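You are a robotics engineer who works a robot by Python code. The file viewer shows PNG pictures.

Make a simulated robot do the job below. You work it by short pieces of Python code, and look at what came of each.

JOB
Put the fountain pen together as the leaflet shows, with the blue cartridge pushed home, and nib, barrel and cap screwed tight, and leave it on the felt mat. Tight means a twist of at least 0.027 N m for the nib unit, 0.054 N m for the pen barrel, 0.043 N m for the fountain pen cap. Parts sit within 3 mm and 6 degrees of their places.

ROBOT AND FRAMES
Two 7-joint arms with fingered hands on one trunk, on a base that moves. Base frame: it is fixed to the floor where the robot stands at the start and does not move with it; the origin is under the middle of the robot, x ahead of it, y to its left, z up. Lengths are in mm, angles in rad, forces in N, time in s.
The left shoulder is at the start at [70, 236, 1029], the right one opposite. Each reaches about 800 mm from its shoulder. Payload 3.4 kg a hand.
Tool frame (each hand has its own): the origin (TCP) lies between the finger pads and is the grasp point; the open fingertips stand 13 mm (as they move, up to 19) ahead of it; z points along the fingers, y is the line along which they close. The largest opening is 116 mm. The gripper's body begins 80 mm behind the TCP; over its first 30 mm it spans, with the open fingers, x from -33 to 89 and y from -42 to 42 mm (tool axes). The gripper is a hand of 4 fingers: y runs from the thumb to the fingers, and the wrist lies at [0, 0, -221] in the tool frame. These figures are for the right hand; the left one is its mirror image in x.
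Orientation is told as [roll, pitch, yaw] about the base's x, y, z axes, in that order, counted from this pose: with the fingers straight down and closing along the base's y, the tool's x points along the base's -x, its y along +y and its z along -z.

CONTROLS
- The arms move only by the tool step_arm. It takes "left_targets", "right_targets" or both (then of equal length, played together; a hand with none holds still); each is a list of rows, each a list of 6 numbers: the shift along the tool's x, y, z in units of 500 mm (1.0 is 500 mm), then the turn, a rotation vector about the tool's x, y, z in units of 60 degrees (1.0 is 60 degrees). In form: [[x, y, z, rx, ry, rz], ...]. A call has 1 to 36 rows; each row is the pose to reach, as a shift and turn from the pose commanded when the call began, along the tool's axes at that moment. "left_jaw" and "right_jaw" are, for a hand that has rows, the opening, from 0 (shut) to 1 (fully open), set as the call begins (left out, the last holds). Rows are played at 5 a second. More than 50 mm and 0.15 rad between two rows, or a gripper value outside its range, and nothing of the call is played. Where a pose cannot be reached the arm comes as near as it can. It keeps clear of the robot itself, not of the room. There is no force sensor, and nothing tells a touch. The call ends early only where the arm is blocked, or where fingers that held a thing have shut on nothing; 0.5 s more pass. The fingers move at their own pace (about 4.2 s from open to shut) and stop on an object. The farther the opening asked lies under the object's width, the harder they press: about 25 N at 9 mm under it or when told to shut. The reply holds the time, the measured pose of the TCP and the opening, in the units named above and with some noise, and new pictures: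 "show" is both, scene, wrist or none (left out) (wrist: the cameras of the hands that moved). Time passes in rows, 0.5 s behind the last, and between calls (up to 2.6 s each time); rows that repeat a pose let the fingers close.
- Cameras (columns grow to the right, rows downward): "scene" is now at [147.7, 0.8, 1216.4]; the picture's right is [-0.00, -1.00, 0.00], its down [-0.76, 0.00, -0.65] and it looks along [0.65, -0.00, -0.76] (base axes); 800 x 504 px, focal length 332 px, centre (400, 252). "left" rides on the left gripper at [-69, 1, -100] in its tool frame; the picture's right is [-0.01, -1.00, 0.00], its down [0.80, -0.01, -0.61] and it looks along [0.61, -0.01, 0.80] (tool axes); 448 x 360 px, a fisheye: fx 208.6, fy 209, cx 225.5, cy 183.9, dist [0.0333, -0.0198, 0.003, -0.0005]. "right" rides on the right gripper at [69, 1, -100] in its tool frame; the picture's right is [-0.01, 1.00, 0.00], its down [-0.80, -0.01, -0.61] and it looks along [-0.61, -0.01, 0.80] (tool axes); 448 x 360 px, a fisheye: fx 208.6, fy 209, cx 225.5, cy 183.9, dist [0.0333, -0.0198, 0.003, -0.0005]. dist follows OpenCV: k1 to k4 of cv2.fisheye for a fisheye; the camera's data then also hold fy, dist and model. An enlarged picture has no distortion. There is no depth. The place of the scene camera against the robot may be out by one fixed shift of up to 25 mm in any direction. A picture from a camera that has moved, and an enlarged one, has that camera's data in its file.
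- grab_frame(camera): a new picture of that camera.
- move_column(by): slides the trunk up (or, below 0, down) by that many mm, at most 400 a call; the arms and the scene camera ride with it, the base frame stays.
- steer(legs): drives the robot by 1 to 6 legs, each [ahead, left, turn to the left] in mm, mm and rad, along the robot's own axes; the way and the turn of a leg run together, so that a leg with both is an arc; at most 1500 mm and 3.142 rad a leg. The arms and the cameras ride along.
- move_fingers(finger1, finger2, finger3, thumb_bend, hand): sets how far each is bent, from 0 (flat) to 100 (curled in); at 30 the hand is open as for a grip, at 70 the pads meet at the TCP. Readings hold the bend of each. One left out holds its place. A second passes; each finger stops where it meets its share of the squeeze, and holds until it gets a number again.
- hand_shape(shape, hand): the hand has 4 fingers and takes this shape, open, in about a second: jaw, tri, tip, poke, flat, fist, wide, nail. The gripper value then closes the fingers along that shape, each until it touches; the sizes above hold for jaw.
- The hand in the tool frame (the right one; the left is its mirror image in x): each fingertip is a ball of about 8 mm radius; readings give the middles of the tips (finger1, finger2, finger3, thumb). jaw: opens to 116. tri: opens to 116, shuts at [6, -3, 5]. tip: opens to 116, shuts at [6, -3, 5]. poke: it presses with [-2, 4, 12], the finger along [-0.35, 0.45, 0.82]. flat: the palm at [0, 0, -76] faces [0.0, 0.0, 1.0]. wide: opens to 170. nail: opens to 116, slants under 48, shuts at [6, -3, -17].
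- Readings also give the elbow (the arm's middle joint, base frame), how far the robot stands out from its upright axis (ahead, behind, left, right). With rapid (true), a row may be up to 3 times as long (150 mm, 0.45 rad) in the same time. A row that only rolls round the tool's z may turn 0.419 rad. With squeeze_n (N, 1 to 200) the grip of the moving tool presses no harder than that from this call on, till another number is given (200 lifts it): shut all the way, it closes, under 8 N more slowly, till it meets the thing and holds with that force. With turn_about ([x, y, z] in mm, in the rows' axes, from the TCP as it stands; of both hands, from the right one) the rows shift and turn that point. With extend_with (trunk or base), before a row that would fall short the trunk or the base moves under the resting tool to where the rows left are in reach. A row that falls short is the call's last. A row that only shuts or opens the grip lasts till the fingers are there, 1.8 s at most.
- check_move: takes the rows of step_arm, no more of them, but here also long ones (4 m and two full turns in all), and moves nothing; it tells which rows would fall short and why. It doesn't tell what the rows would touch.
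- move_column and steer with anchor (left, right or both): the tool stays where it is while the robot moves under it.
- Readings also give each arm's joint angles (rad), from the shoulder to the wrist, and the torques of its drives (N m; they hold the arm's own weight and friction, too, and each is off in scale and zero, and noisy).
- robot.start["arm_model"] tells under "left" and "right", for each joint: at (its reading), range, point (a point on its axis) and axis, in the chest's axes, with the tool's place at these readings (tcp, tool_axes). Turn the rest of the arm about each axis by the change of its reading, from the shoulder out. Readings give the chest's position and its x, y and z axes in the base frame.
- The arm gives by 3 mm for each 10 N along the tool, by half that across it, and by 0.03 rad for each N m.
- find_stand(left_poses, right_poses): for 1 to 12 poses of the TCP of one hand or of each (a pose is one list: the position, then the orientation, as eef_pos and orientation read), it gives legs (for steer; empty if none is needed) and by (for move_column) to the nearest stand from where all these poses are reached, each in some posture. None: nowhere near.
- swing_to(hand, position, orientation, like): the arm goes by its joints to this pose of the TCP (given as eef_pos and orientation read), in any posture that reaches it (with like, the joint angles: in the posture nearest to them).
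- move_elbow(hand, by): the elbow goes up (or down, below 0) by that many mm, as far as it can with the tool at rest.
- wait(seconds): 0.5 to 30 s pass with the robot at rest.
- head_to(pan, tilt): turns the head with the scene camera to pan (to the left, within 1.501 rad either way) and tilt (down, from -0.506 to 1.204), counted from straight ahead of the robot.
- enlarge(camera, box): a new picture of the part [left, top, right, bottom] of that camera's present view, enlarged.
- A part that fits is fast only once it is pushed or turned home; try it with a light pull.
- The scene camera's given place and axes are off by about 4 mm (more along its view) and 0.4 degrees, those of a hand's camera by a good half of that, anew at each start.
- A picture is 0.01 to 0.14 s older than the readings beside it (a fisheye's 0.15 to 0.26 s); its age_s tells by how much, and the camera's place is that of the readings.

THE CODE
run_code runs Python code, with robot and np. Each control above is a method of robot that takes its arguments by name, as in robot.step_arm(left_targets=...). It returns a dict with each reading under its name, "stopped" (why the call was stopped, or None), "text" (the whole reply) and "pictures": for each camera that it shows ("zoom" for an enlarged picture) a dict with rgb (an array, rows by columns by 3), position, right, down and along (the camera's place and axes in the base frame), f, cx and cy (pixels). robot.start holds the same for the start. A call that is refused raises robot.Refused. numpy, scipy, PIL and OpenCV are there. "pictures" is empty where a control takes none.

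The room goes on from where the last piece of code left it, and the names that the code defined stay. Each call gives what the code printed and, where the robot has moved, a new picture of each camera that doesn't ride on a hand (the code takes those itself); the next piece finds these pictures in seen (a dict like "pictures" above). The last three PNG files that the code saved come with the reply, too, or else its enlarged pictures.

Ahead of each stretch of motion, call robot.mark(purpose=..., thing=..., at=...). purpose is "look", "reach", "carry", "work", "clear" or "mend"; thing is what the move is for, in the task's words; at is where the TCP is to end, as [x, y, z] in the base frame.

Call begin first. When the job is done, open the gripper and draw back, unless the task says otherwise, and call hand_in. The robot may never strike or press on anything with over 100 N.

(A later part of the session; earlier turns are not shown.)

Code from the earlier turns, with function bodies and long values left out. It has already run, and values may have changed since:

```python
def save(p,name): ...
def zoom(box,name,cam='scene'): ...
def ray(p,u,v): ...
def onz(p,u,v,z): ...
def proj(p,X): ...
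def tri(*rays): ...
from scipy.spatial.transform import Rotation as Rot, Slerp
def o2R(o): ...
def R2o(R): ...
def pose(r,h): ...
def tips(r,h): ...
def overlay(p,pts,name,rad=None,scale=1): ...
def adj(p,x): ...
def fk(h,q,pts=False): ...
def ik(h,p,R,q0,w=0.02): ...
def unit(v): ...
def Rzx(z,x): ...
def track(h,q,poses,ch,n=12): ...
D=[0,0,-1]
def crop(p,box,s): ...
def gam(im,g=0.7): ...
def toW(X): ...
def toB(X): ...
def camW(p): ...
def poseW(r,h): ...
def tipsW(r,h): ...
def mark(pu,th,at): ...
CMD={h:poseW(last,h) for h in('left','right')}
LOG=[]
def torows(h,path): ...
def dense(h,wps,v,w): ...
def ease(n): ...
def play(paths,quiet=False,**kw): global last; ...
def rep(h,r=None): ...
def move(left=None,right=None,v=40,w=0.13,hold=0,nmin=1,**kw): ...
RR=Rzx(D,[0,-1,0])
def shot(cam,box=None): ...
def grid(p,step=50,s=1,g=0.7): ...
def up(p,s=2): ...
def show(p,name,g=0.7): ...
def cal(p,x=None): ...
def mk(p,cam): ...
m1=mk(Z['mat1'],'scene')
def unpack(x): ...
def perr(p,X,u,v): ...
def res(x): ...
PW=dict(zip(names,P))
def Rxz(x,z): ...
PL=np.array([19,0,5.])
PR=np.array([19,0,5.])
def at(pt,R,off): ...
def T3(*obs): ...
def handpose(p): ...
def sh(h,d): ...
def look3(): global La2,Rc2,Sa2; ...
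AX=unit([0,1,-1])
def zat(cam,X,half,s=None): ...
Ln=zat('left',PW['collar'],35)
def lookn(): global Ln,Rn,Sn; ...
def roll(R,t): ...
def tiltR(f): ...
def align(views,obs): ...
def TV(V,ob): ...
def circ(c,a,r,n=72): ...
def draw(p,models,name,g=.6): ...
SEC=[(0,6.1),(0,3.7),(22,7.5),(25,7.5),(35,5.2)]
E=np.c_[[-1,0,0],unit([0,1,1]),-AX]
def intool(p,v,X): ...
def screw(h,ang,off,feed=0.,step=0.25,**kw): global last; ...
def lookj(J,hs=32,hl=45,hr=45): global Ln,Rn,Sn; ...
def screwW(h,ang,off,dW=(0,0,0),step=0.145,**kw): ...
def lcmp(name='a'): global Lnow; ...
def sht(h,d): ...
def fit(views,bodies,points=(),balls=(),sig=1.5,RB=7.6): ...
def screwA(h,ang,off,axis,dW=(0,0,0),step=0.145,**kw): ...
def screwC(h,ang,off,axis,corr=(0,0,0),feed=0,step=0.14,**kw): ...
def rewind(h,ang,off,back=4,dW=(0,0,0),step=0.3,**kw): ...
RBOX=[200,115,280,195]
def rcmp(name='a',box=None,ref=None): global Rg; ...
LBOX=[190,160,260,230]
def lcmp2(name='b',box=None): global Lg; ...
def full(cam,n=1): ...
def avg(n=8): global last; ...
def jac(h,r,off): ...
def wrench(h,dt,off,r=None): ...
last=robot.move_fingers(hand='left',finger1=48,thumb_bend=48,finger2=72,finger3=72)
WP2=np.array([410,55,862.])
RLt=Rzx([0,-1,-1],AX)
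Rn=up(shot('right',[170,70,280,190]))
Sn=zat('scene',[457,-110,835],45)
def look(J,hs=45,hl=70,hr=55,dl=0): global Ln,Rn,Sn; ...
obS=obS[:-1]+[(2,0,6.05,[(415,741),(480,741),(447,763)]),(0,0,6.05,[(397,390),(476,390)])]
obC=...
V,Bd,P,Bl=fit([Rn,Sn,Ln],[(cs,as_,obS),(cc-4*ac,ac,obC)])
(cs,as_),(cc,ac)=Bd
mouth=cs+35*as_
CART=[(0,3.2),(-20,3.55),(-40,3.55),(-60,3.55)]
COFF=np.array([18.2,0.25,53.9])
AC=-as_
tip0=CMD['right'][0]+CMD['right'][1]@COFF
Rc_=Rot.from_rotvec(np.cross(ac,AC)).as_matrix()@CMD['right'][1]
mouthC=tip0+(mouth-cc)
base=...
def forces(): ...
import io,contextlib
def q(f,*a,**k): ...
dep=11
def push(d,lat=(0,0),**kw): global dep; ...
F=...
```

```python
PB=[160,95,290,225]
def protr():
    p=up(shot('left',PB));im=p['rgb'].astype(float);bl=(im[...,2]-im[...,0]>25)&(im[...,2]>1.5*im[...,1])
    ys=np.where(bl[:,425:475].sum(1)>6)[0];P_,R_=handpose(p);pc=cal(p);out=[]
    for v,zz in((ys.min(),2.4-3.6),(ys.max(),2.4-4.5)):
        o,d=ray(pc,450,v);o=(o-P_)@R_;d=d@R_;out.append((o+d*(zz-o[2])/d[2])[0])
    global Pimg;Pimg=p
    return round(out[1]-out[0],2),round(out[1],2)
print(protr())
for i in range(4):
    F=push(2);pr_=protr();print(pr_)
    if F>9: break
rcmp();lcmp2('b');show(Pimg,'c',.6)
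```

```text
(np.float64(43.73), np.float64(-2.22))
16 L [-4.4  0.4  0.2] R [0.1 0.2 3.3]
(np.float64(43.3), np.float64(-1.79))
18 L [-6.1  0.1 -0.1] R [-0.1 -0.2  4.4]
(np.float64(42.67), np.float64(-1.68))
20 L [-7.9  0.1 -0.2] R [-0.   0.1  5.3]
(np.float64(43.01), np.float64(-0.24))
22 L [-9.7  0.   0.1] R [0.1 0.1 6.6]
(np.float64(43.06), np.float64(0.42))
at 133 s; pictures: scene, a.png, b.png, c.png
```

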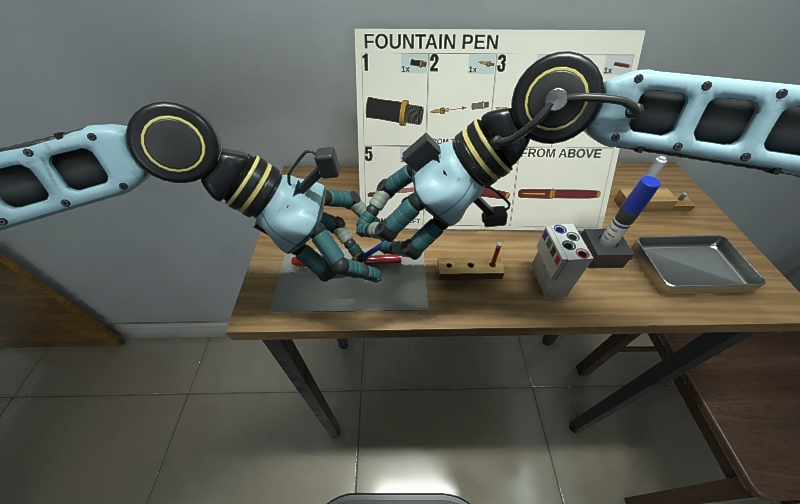

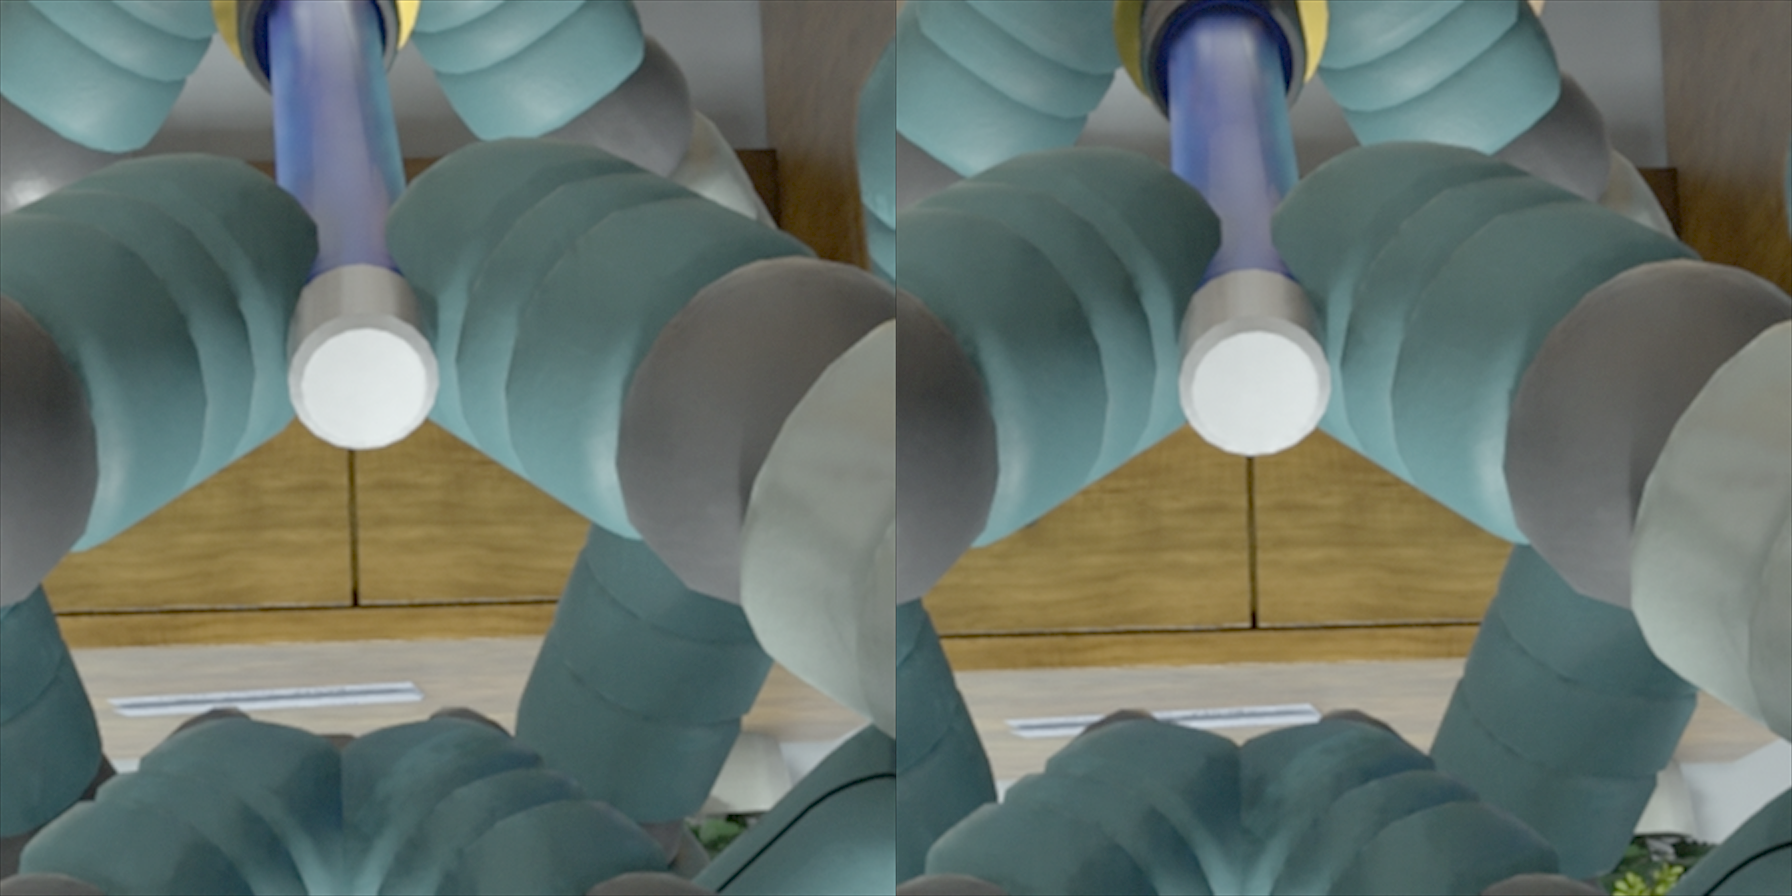

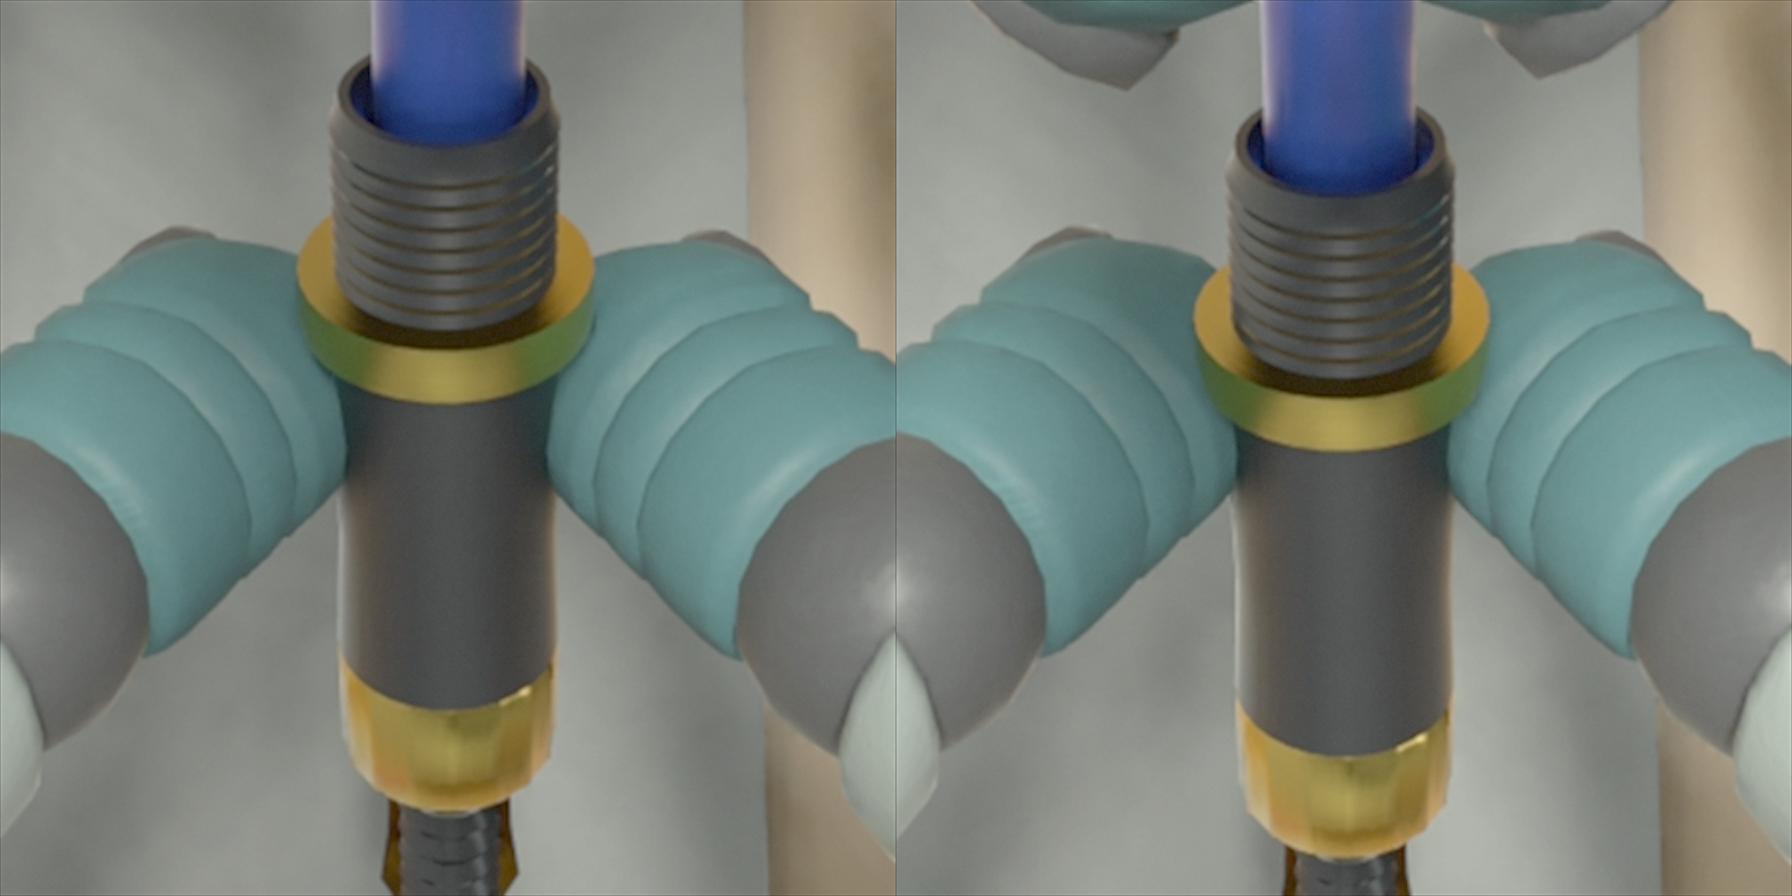

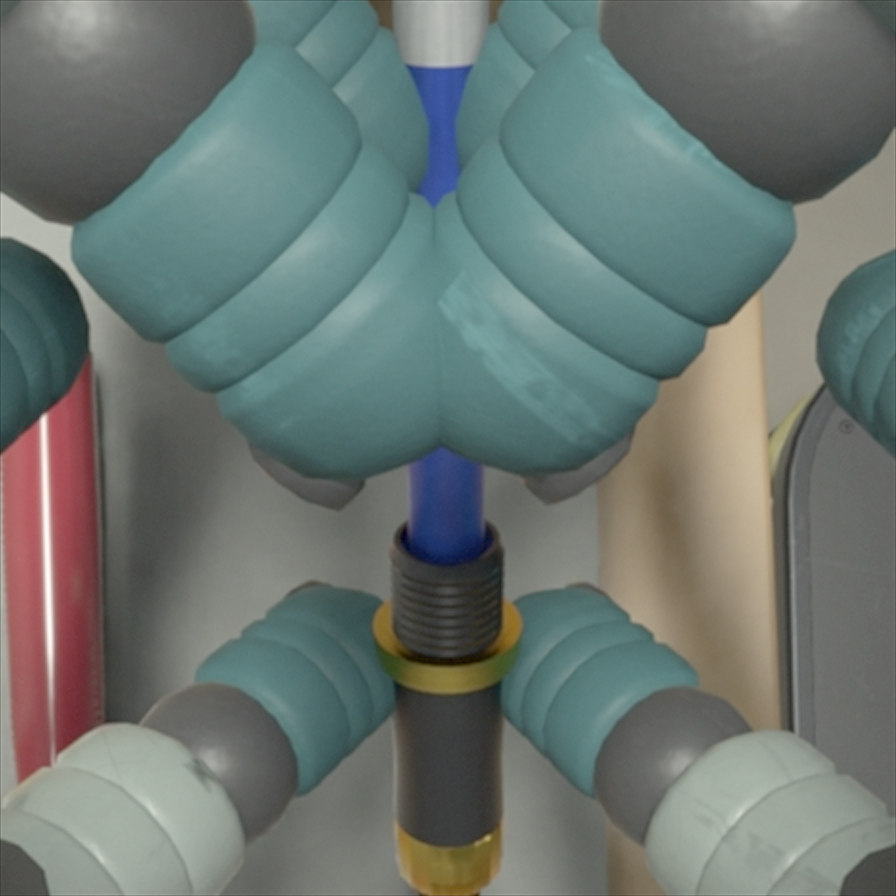

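```python
push(-6);print(protr())
push(-2);print(protr())
rcmp();lcmp2('b');show(Pimg,'c',.6)
```

```text
16 L [-3.3  0.1  0. ] R [-0.2  0.8  0.9]
(np.float64(43.04), np.float64(-0.35))
14 L [ 0.6  0.3 -0.2] R [ 0.   0.6 -1.9]
(np.float64(43.08), np.float64(-0.8))
at 135 s; pictures: scene, a.png, b.png, c.png
```

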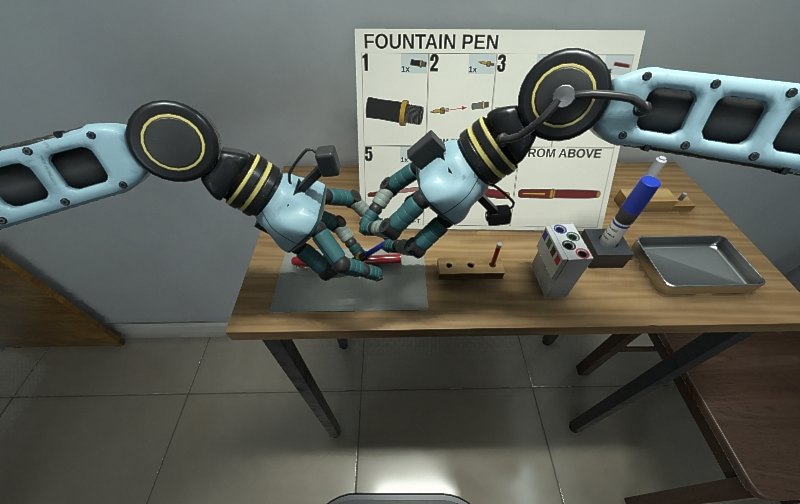

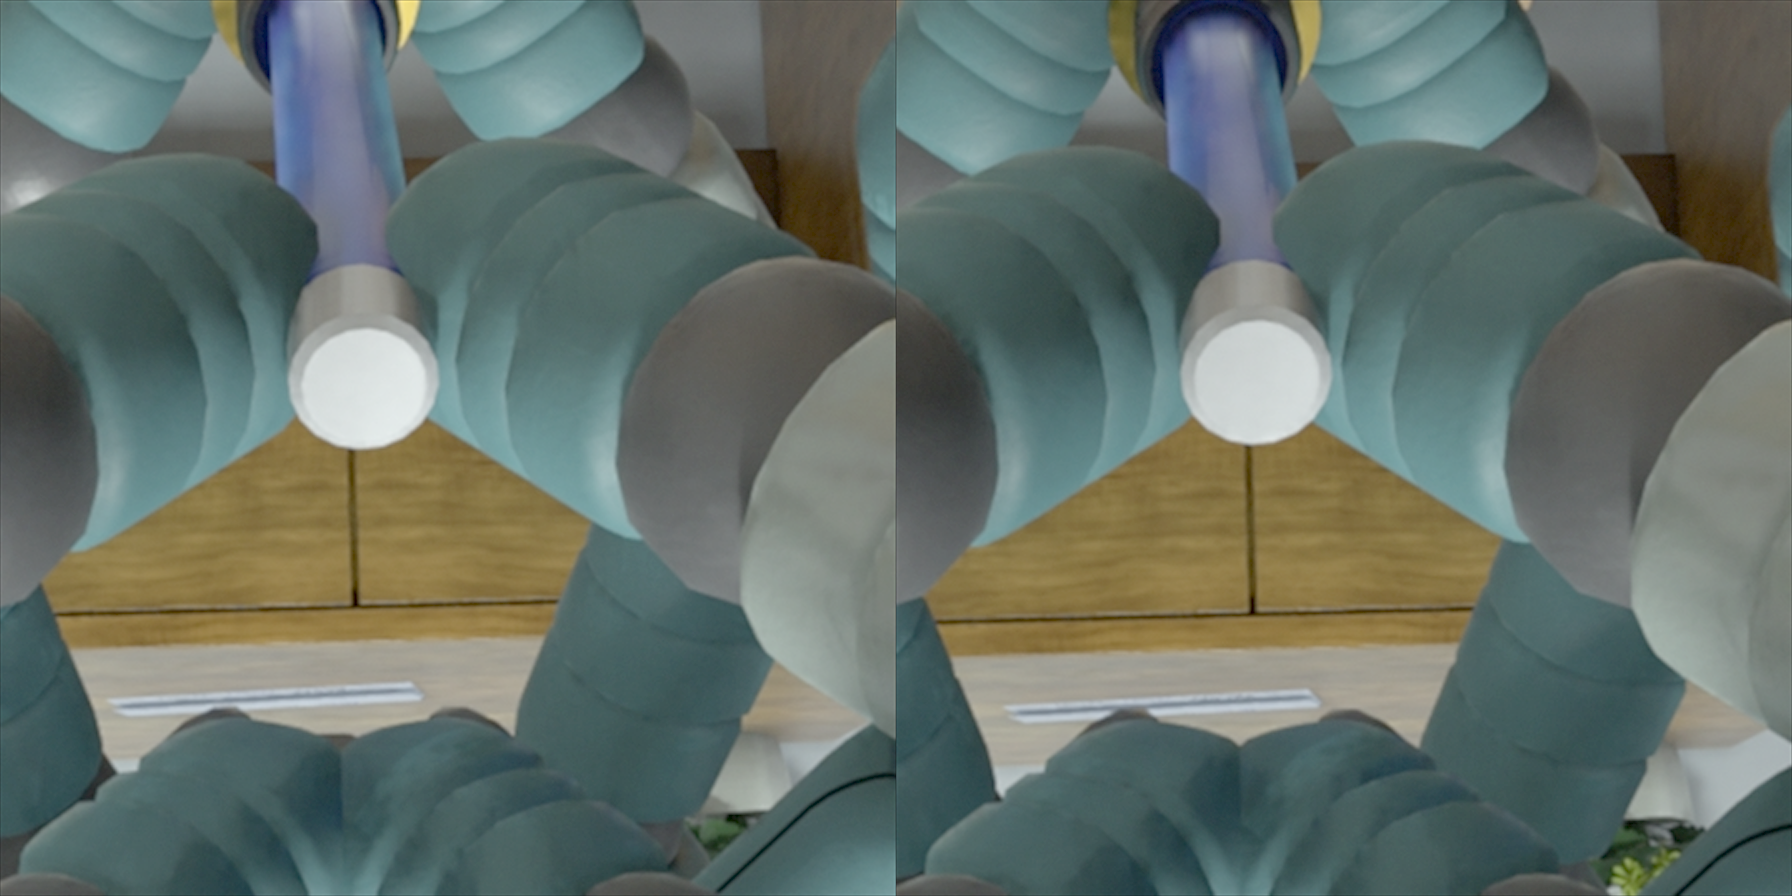

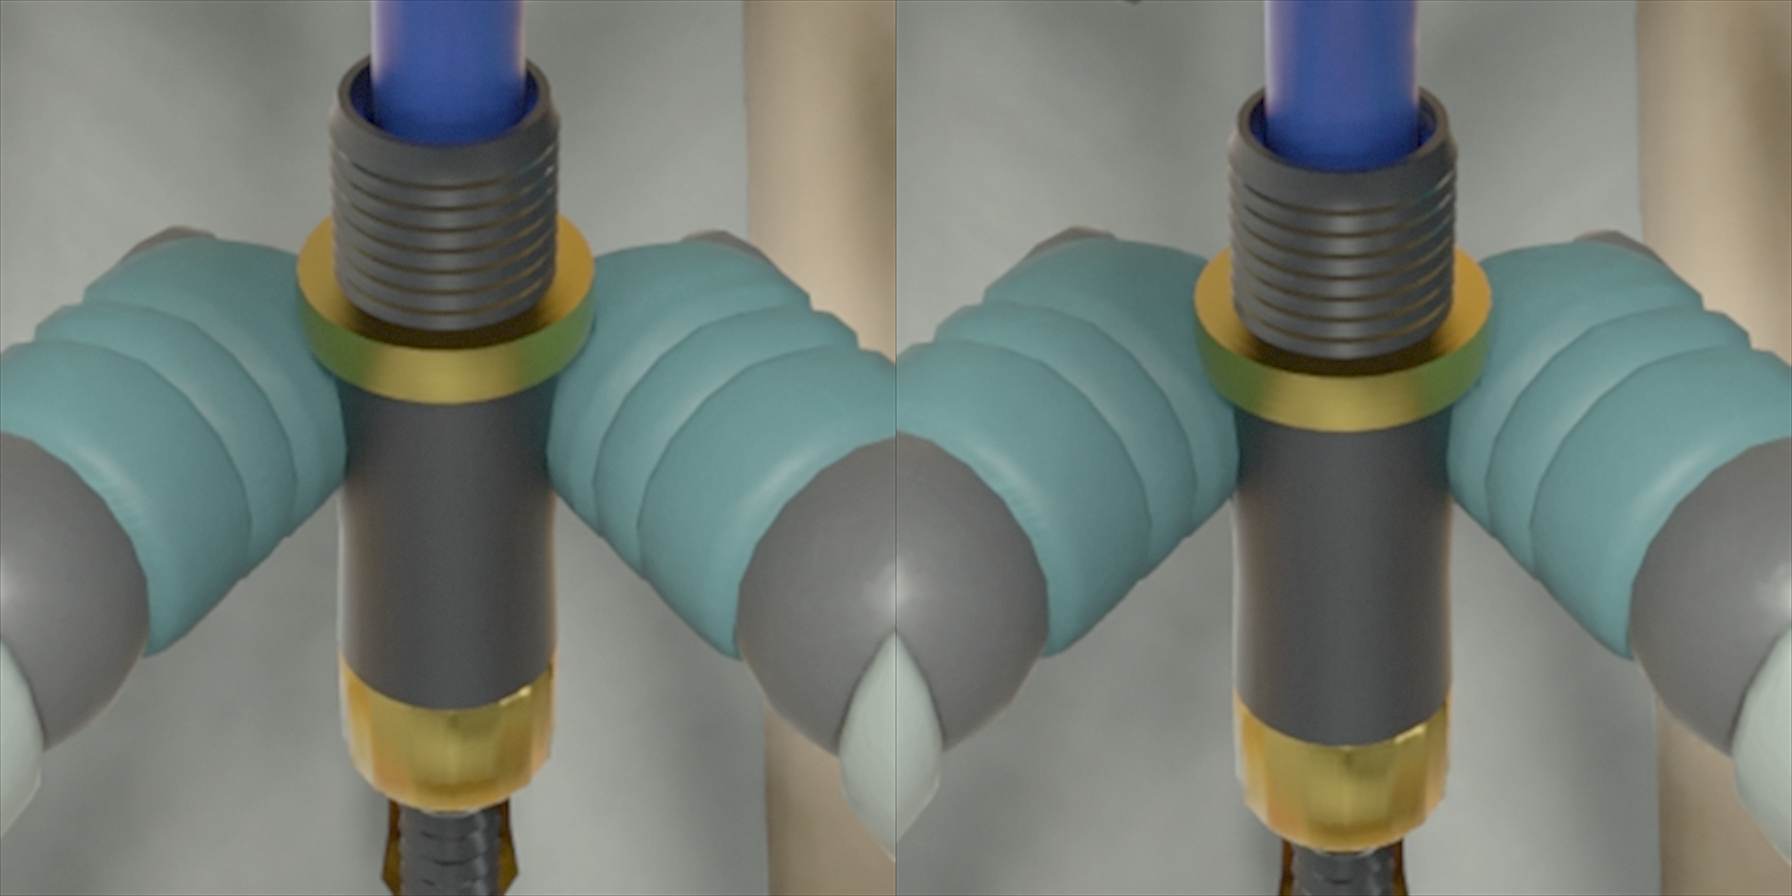

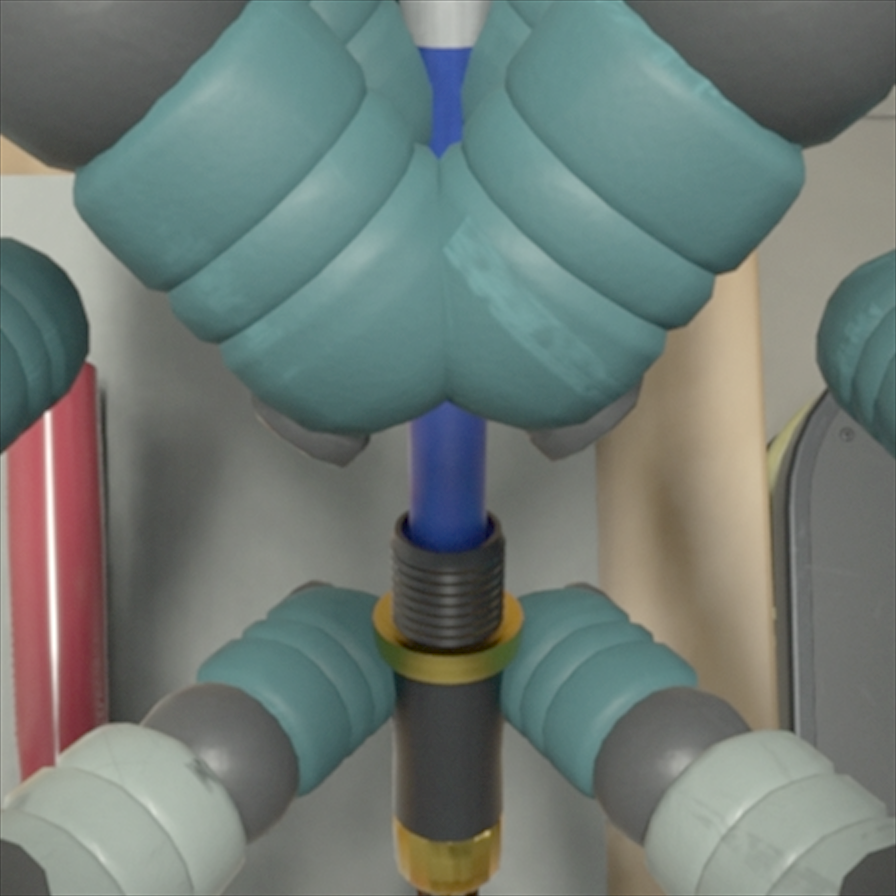

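```python
push(-2.5);print(protr())
lcmp2('b')
```

```text
11.5 L [ 4.1  0.1 -0.8] R [-0.   0.8 -5.6]
(np.float64(43.03), np.float64(-1.46))
at 136 s; pictures: scene, b.png
```

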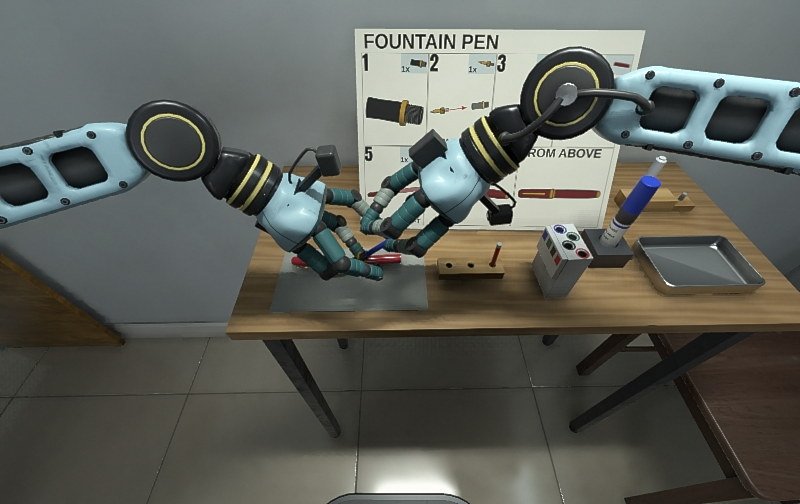

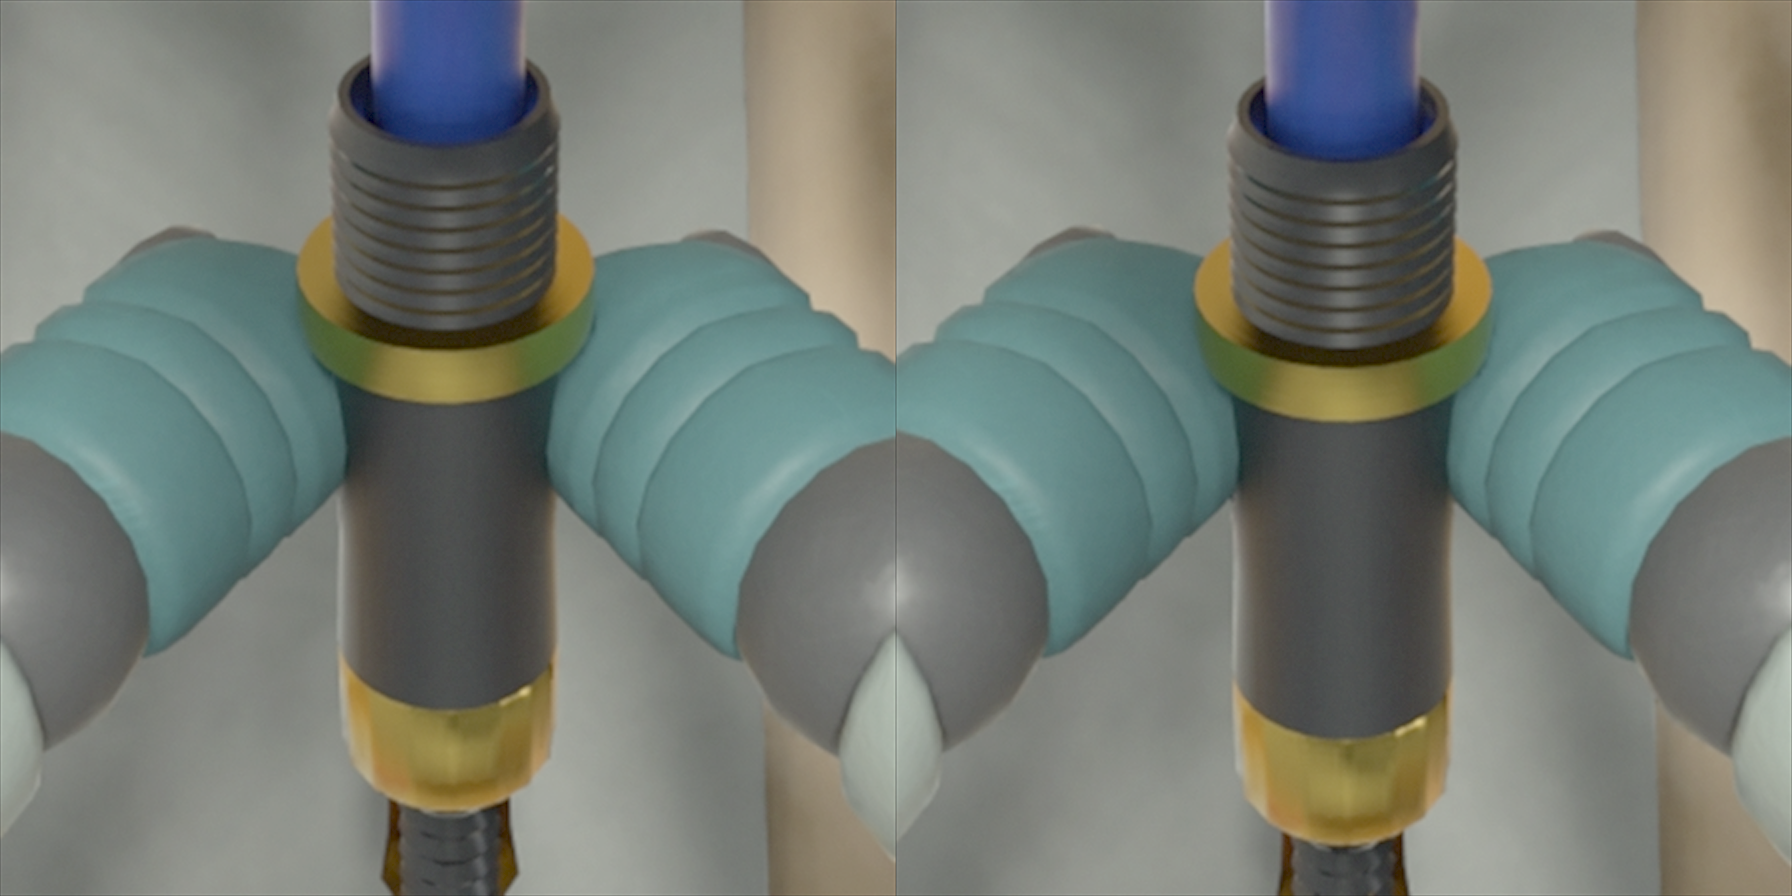

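```python
mc=cal(m1)
def prof(p,pairs,z):
    out=[]
    for a1,a2 in pairs:
        c=onz(p,*(np.add(a1,a2)/2),z);out.append((c,np.linalg.norm(np.subtract(a1,a2))/2*((c-p['position'])@p['along'])/p['f']))
    return out
bo=onz(mc,745,180,788.7);print(bo,PW['baropen'])
for c,r_ in prof(mc,[((744,150),(746,210)),((680,151),(682,213)),((600,156),(602,218)),((530,163),(532,221)),((490,167),(492,222)),((447,172),(448,221)),((427,181),(428,212))],788.5): print(c,np.linalg.norm(c-bo).round(1),round(r_,2))
co=onz(mc,295,193.5,789.5);print(co,PW['capopen'])
for c,r_ in prof(mc,[((296,159),(294,228)),((268,160),(267,229)),((200,161),(199,226)),((130,163),(128,226)),((90,166),(88,225)),((60,169),(58,224)),((44,180),(44,215))],789.3): print(c,np.linalg.norm(c-co).round(1),round(r_,2))
RLv=Rzx([0,-1,0],D);RRv=Rzx([0,1,0],D);WP3=np.array([395,55,895.])
ch=toW(last['chest position'])
track('left',last['left_joint angles'],[('away',*at([390,160,900],RLv,PL)),('vert',*at(WP3,RLv,PL)),('back',*at(WP2,RLt,PL))],ch)
track('right',last['right_joint angles'],[('pick',[474,35,795],RR),('up',[440,10,900],tiltR(1)),('vert',WP3+[0,-5,115],RRv),('vert',WP3+[0,-5,50],RRv)],ch)
```

```text
[475.824  -1.512 788.7  ] [475.843  -1.436 788.842]
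[475.987  -1.514 788.5  ] 0.3 7.56
[475.222  14.585 788.5  ] 16.1 7.8
[473.461  34.627 788.5  ] 36.2 7.78
[471.726  52.078 788.5  ] 53.7 7.27
[470.853  62.023 788.5  ] 63.7 6.88
[470.135  72.835 788.5  ] 74.6 6.12
[470.099  77.827 788.5  ] 79.5 3.88
[470.021 110.751 789.5  ] [469.899 110.752 789.463]
[470.181 110.803 789.3  ] 0.3 8.61
[469.812 117.608 789.3  ] 6.9 8.61
[470.01  134.589 789.3  ] 23.8 8.11
[469.564 152.078 789.3  ] 41.3 7.86
[469.174 161.964 789.3  ] 51.2 7.35
[468.802 169.354 789.3  ] 58.6 6.85
[468.457 173.013 789.3  ] 62.3 4.36
left away [ 0.2   1.3  -0.41  1.94  2.86 -1.1  -0.09] err 0.1 elbow [108. 498. 951.]
left vert [ 0.44  1.04 -0.65  2.04  2.57 -0.85  0.13] err 0.0 elbow [152. 465. 899.]
left back [ 1.11  0.92 -1.03  2.06  1.8  -1.16  1.01] err 0.0 elbow [237. 441. 960.]
right pick [ 1.87  0.05 -2.    1.33 -1.16  1.26  1.15] err 0.0 elbow [ 331. -222. 1097.]
right up [ 1.78  0.77 -1.73  1.89 -0.98  0.84  0.92] err 0.0 elbow [ 277. -404. 1069.]
right vert [ 1.2   0.91 -1.23  2.11 -0.49  0.45  0.36] err 0.0 elbow [ 245. -434.  968.]
right vert [ 1.    0.89 -1.22  2.07 -0.5   0.48  0.16] err 0.0 elbow [ 233. -430.  932.]
at 136 s; pictures: none, as the robot has not moved
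```

```python
mark('clear','blue cartridge',CMD['right'][0]-AX*30)
q(move,right=[sh('right',AC*2.3)])
q(move,right=[sh('right',[0,0,0])],right_jaw=0.26)
bax=unit([0.078,-0.997,0]);RRb=Rzx(D,bax);BT=np.array([476,-1.5,0])-bax*36;gb=(BT+[1.2,0,797.5],RRb)
mark('reach','pen barrel',gb[0])
fr,_=dense('right',[sh('right',-AX*35),([450,5,915],tiltR(.45)),(gb[0]+[0,0,45],RRb),gb],18,0.12)
fl,_=dense('left',[at([385,185,905],RLv,PL)],20,0.14)
n=16;tl=np.r_[np.zeros(2),ease(8),np.ones(6)]
play({'right':[fr(t) for t in ease(n)],'left':[fl(t) for t in tl]})
def lookb():
    global Rn,Sn,Ln
    X=CMD['right'][0]+CMD['right'][1]@[0,0,5]
    Rn=up(shot('right',[140,60,310,230]));Sn=up(zat('scene',X,55),1.5);Ln=zat('left',X,45);show(Rn,'a',.6);show(Sn,'b',.6);show(Ln,'c',.6)
lookb()
```

```text
["left joints allow a turn about the tool's z of: [3.665, -2.967]", "right joints allow a turn about the tool's z of: [2.269, -4.014]"]
right p [474.   35.8 798.8] err [-0.4  1.5  1.3] [-0.002 -0.     0.004] gap 32.0 bend [59.0, 60.0, 60.0, 59.0] 
  tips [[19.3, 23.7, 4.1], [-18.9, 23.0, 4.0], [-18.7, -23.3, 3.7], [17.4, -23.3, 4.0]] 
  q [1.869, 0.066, -1.977, 1.353, -1.185, 1.278, 1.087] tq [12.2, 1.27, 5.6, -1.27, 0.0, 0.02, 0.03] chest z 1028.5
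left p [383.9 189.3 925.5] err [-1.1 -0.7  1.5] [ 0.002  0.    -0.001] gap 64.5 bend [48.0, 68.0, 67.0, 48.0] 
  tips [[-19.5, 39.6, 5.7], [18.4, 11.2, 4.8], [19.2, -10.8, 4.8], [-19.1, -39.6, 4.6]] 
  q [-0.005, 1.309, -0.161, 1.941, 2.857, -1.176, -0.061] tq [5.69, 8.49, 5.69, 1.63, 0.81, 0.08, 0.03] chest z 1028.5
at 143 s; pictures: scene, a.png, b.png, c.png
```

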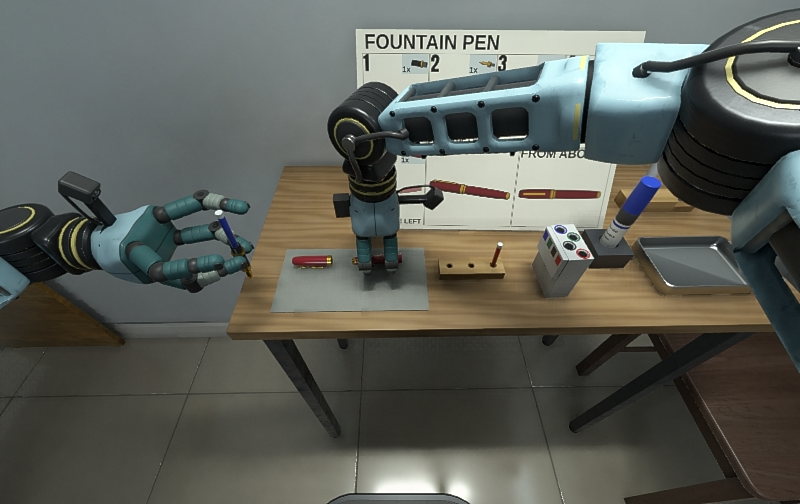

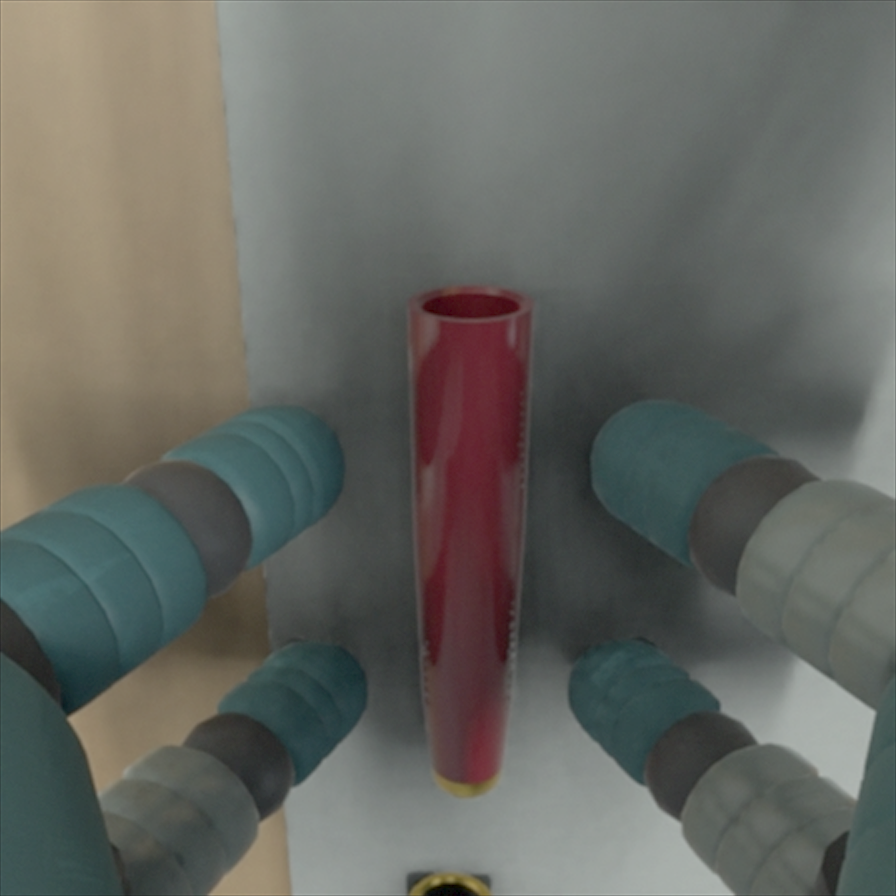

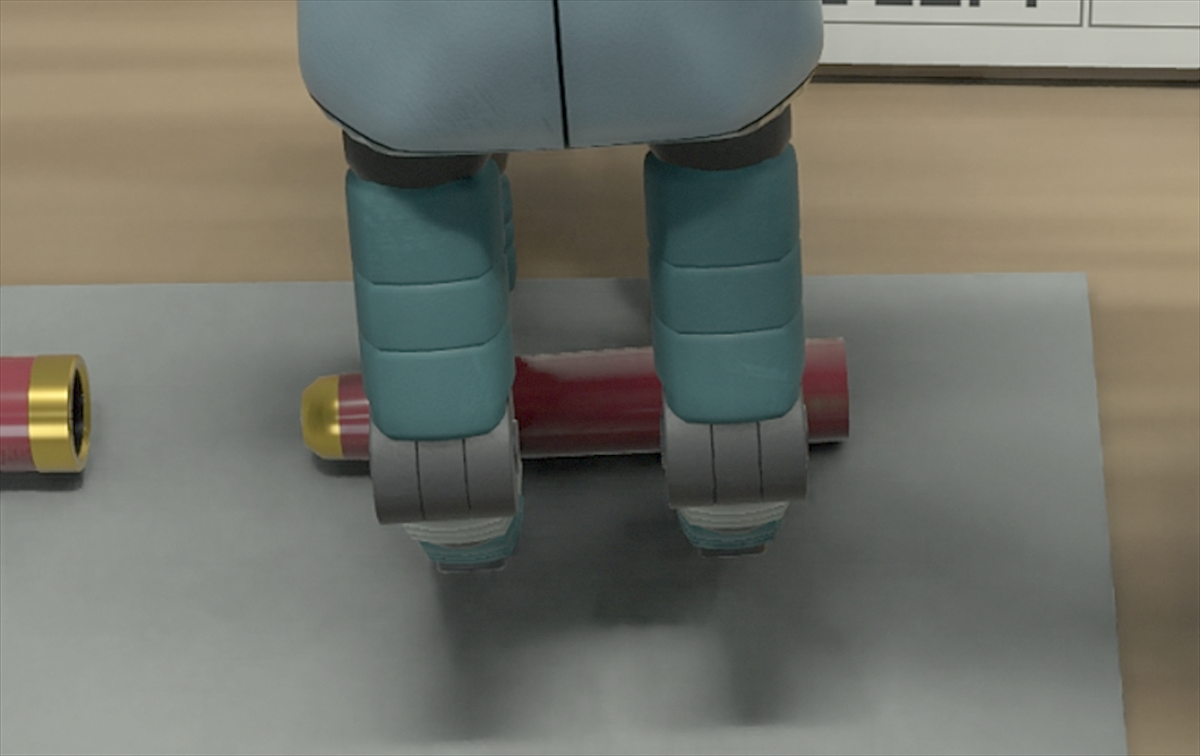

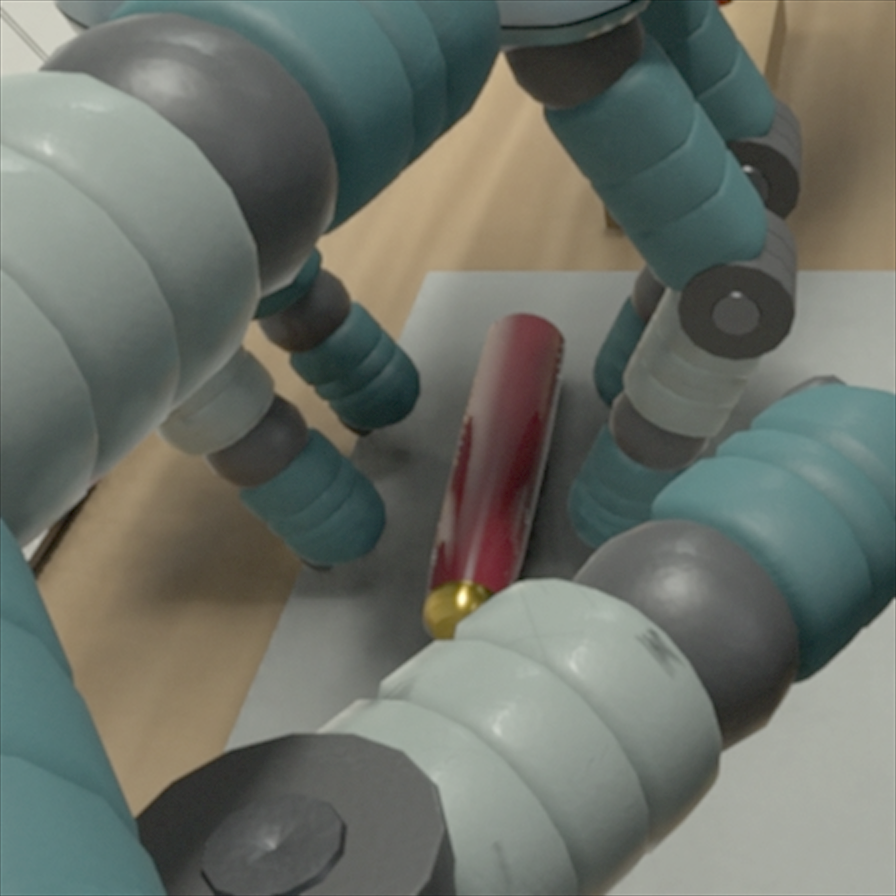

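```python
obs=[[(472,304),(847,387),(526,348)],[(467,766),(340,417),(460,606)]]
V=align([Rn,Sn,Ln],obs)
for ob in obs+[[(280,470),None,(377,387)],[(314,693),None,(337,518)],[(622,692),None,(616,508)]]: print(TV(V,ob))
Lg0=Lg;lcmp2('b')
```

```text
(array([475.838,  -1.141, 789.043]), array([0.07, 0.52, 0.5 ]))
(array([470.262,  72.789, 789.753]), array([0.06, 0.51, 0.51]))
(array([497.876,  19.16 , 794.174]), array([0.42, 0.42]))
(array([494.566,  55.442, 793.824]), array([0.2, 0.2]))
(array([448.72 ,  52.192, 793.464]), array([0.02, 0.02]))
at 143 s; pictures: b.png
```

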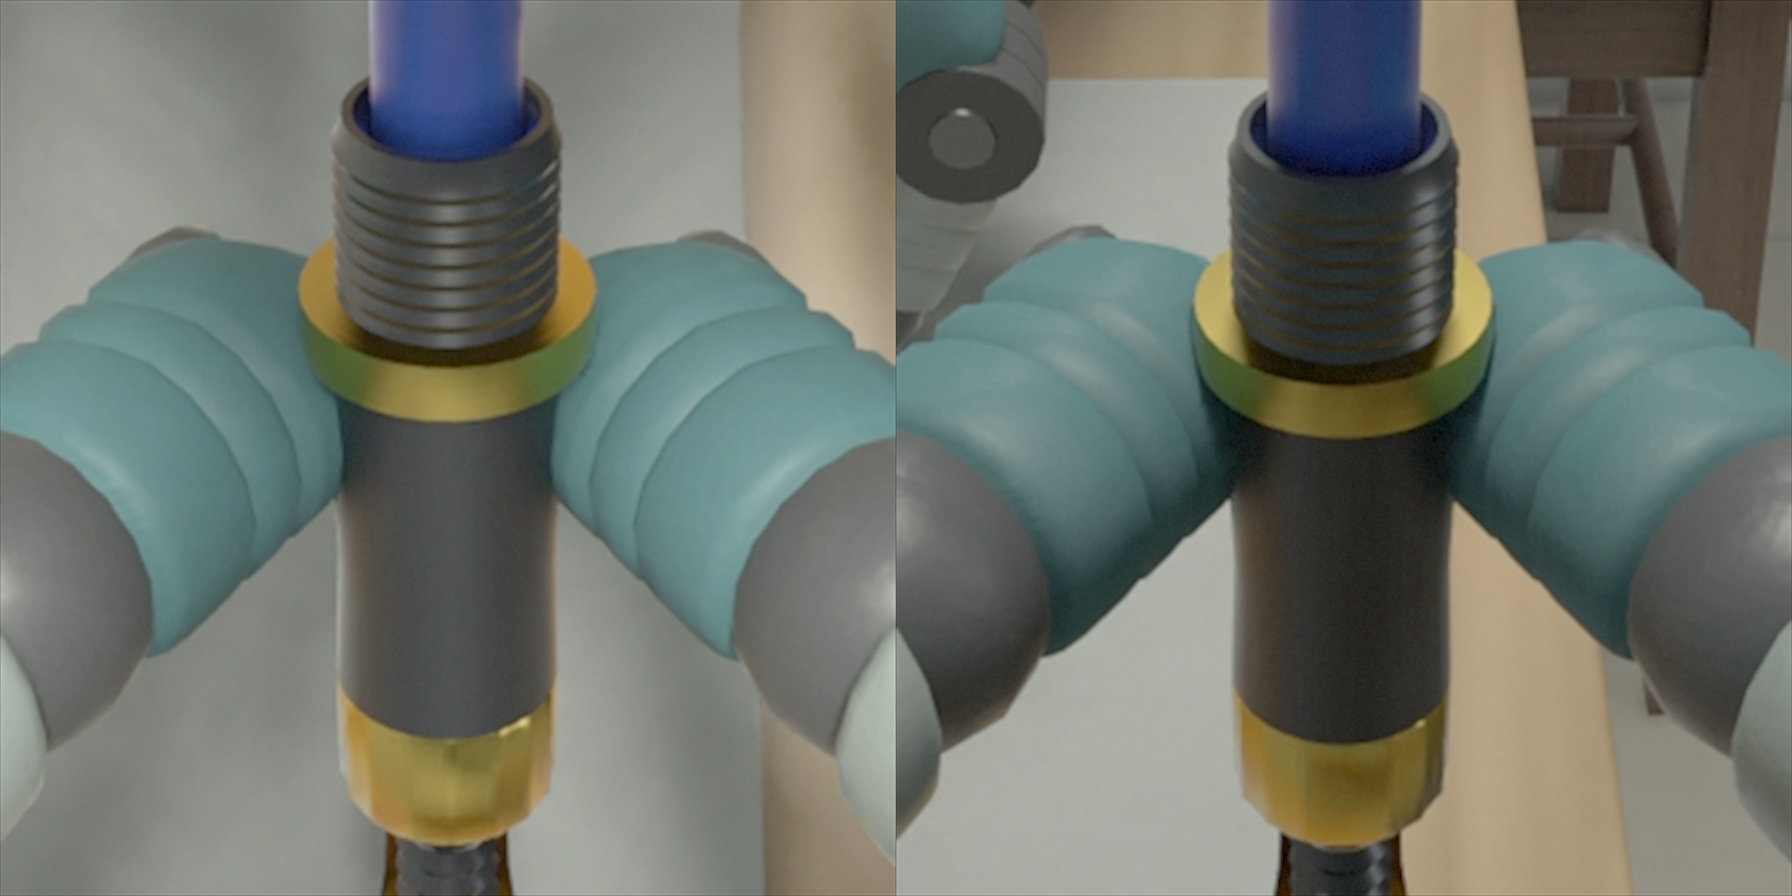

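```python
move(right=[sh('right',[-0.2,0,-2.9])],v=1.5,right_jaw=0.19)
move(right=[sh('right',[0,0,0])],right_jaw=0.0,squeeze_n=10)
mark('carry','pen barrel',WP3+[0,-5,115])
move(right=[sh('right',[0,0,25])],v=10)
lookb()
```

```text
["right joints allow a turn about the tool's z of: [2.269, -4.014]"]
right p [473.9  36.3 795.7] err [-0.3  1.9  1.1] [-0.002 -0.002  0.004] gap 21.1 bend [64.0, 64.0, 65.0, 63.0] 
  tips [[18.7, 17.7, 3.8], [-17.8, 17.4, 4.0], [-19.2, -15.3, 3.7], [17.7, -17.0, 4.6]] 
  q [1.864, 0.066, -1.981, 1.353, -1.19, 1.271, 1.089] tq [12.08, 1.35, 5.5, -1.01, -0.01, -0.01, 0.07] chest z 1028.5
["right joints allow a turn about the tool's z of: [2.269, -4.014]"]
right p [473.6  36.2 796.2] err [-0.6  1.9  1.6] [-0.002 -0.     0.004] gap 10.3 bend [66.0, 67.0, 67.0, 67.0] 
  tips [[19.5, 14.3, 4.3], [-19.4, 12.6, 4.5], [-18.9, -11.6, 3.7], [18.0, -12.2, 3.7]] 
  q [1.864, 0.065, -1.981, 1.351, -1.189, 1.272, 1.089] tq [11.15, 1.14, 5.09, -1.19, -0.17, -0.11, 0.05] chest z 1028.5
["right joints allow a turn about the tool's z of: [2.269, -4.014]"]
right p [473.4  34.6 820.8] err [-0.8  0.2  1.2] [-0.002 -0.002  0.004] gap 10.3 bend [66.0, 67.0, 67.0, 67.0] 
  tips [[19.5, 14.3, 4.3], [-19.4, 12.6, 4.5], [-18.9, -11.6, 3.7], [18.0, -12.2, 3.7]] 
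  q [1.902, 0.079, -1.951, 1.358, -1.164, 1.314, 1.084] tq [12.49, 0.82, 5.9, -1.52, 0.02, 0.08, -0.03] chest z 1028.5
at 146 s; pictures: scene, a.png, b.png, c.png
```

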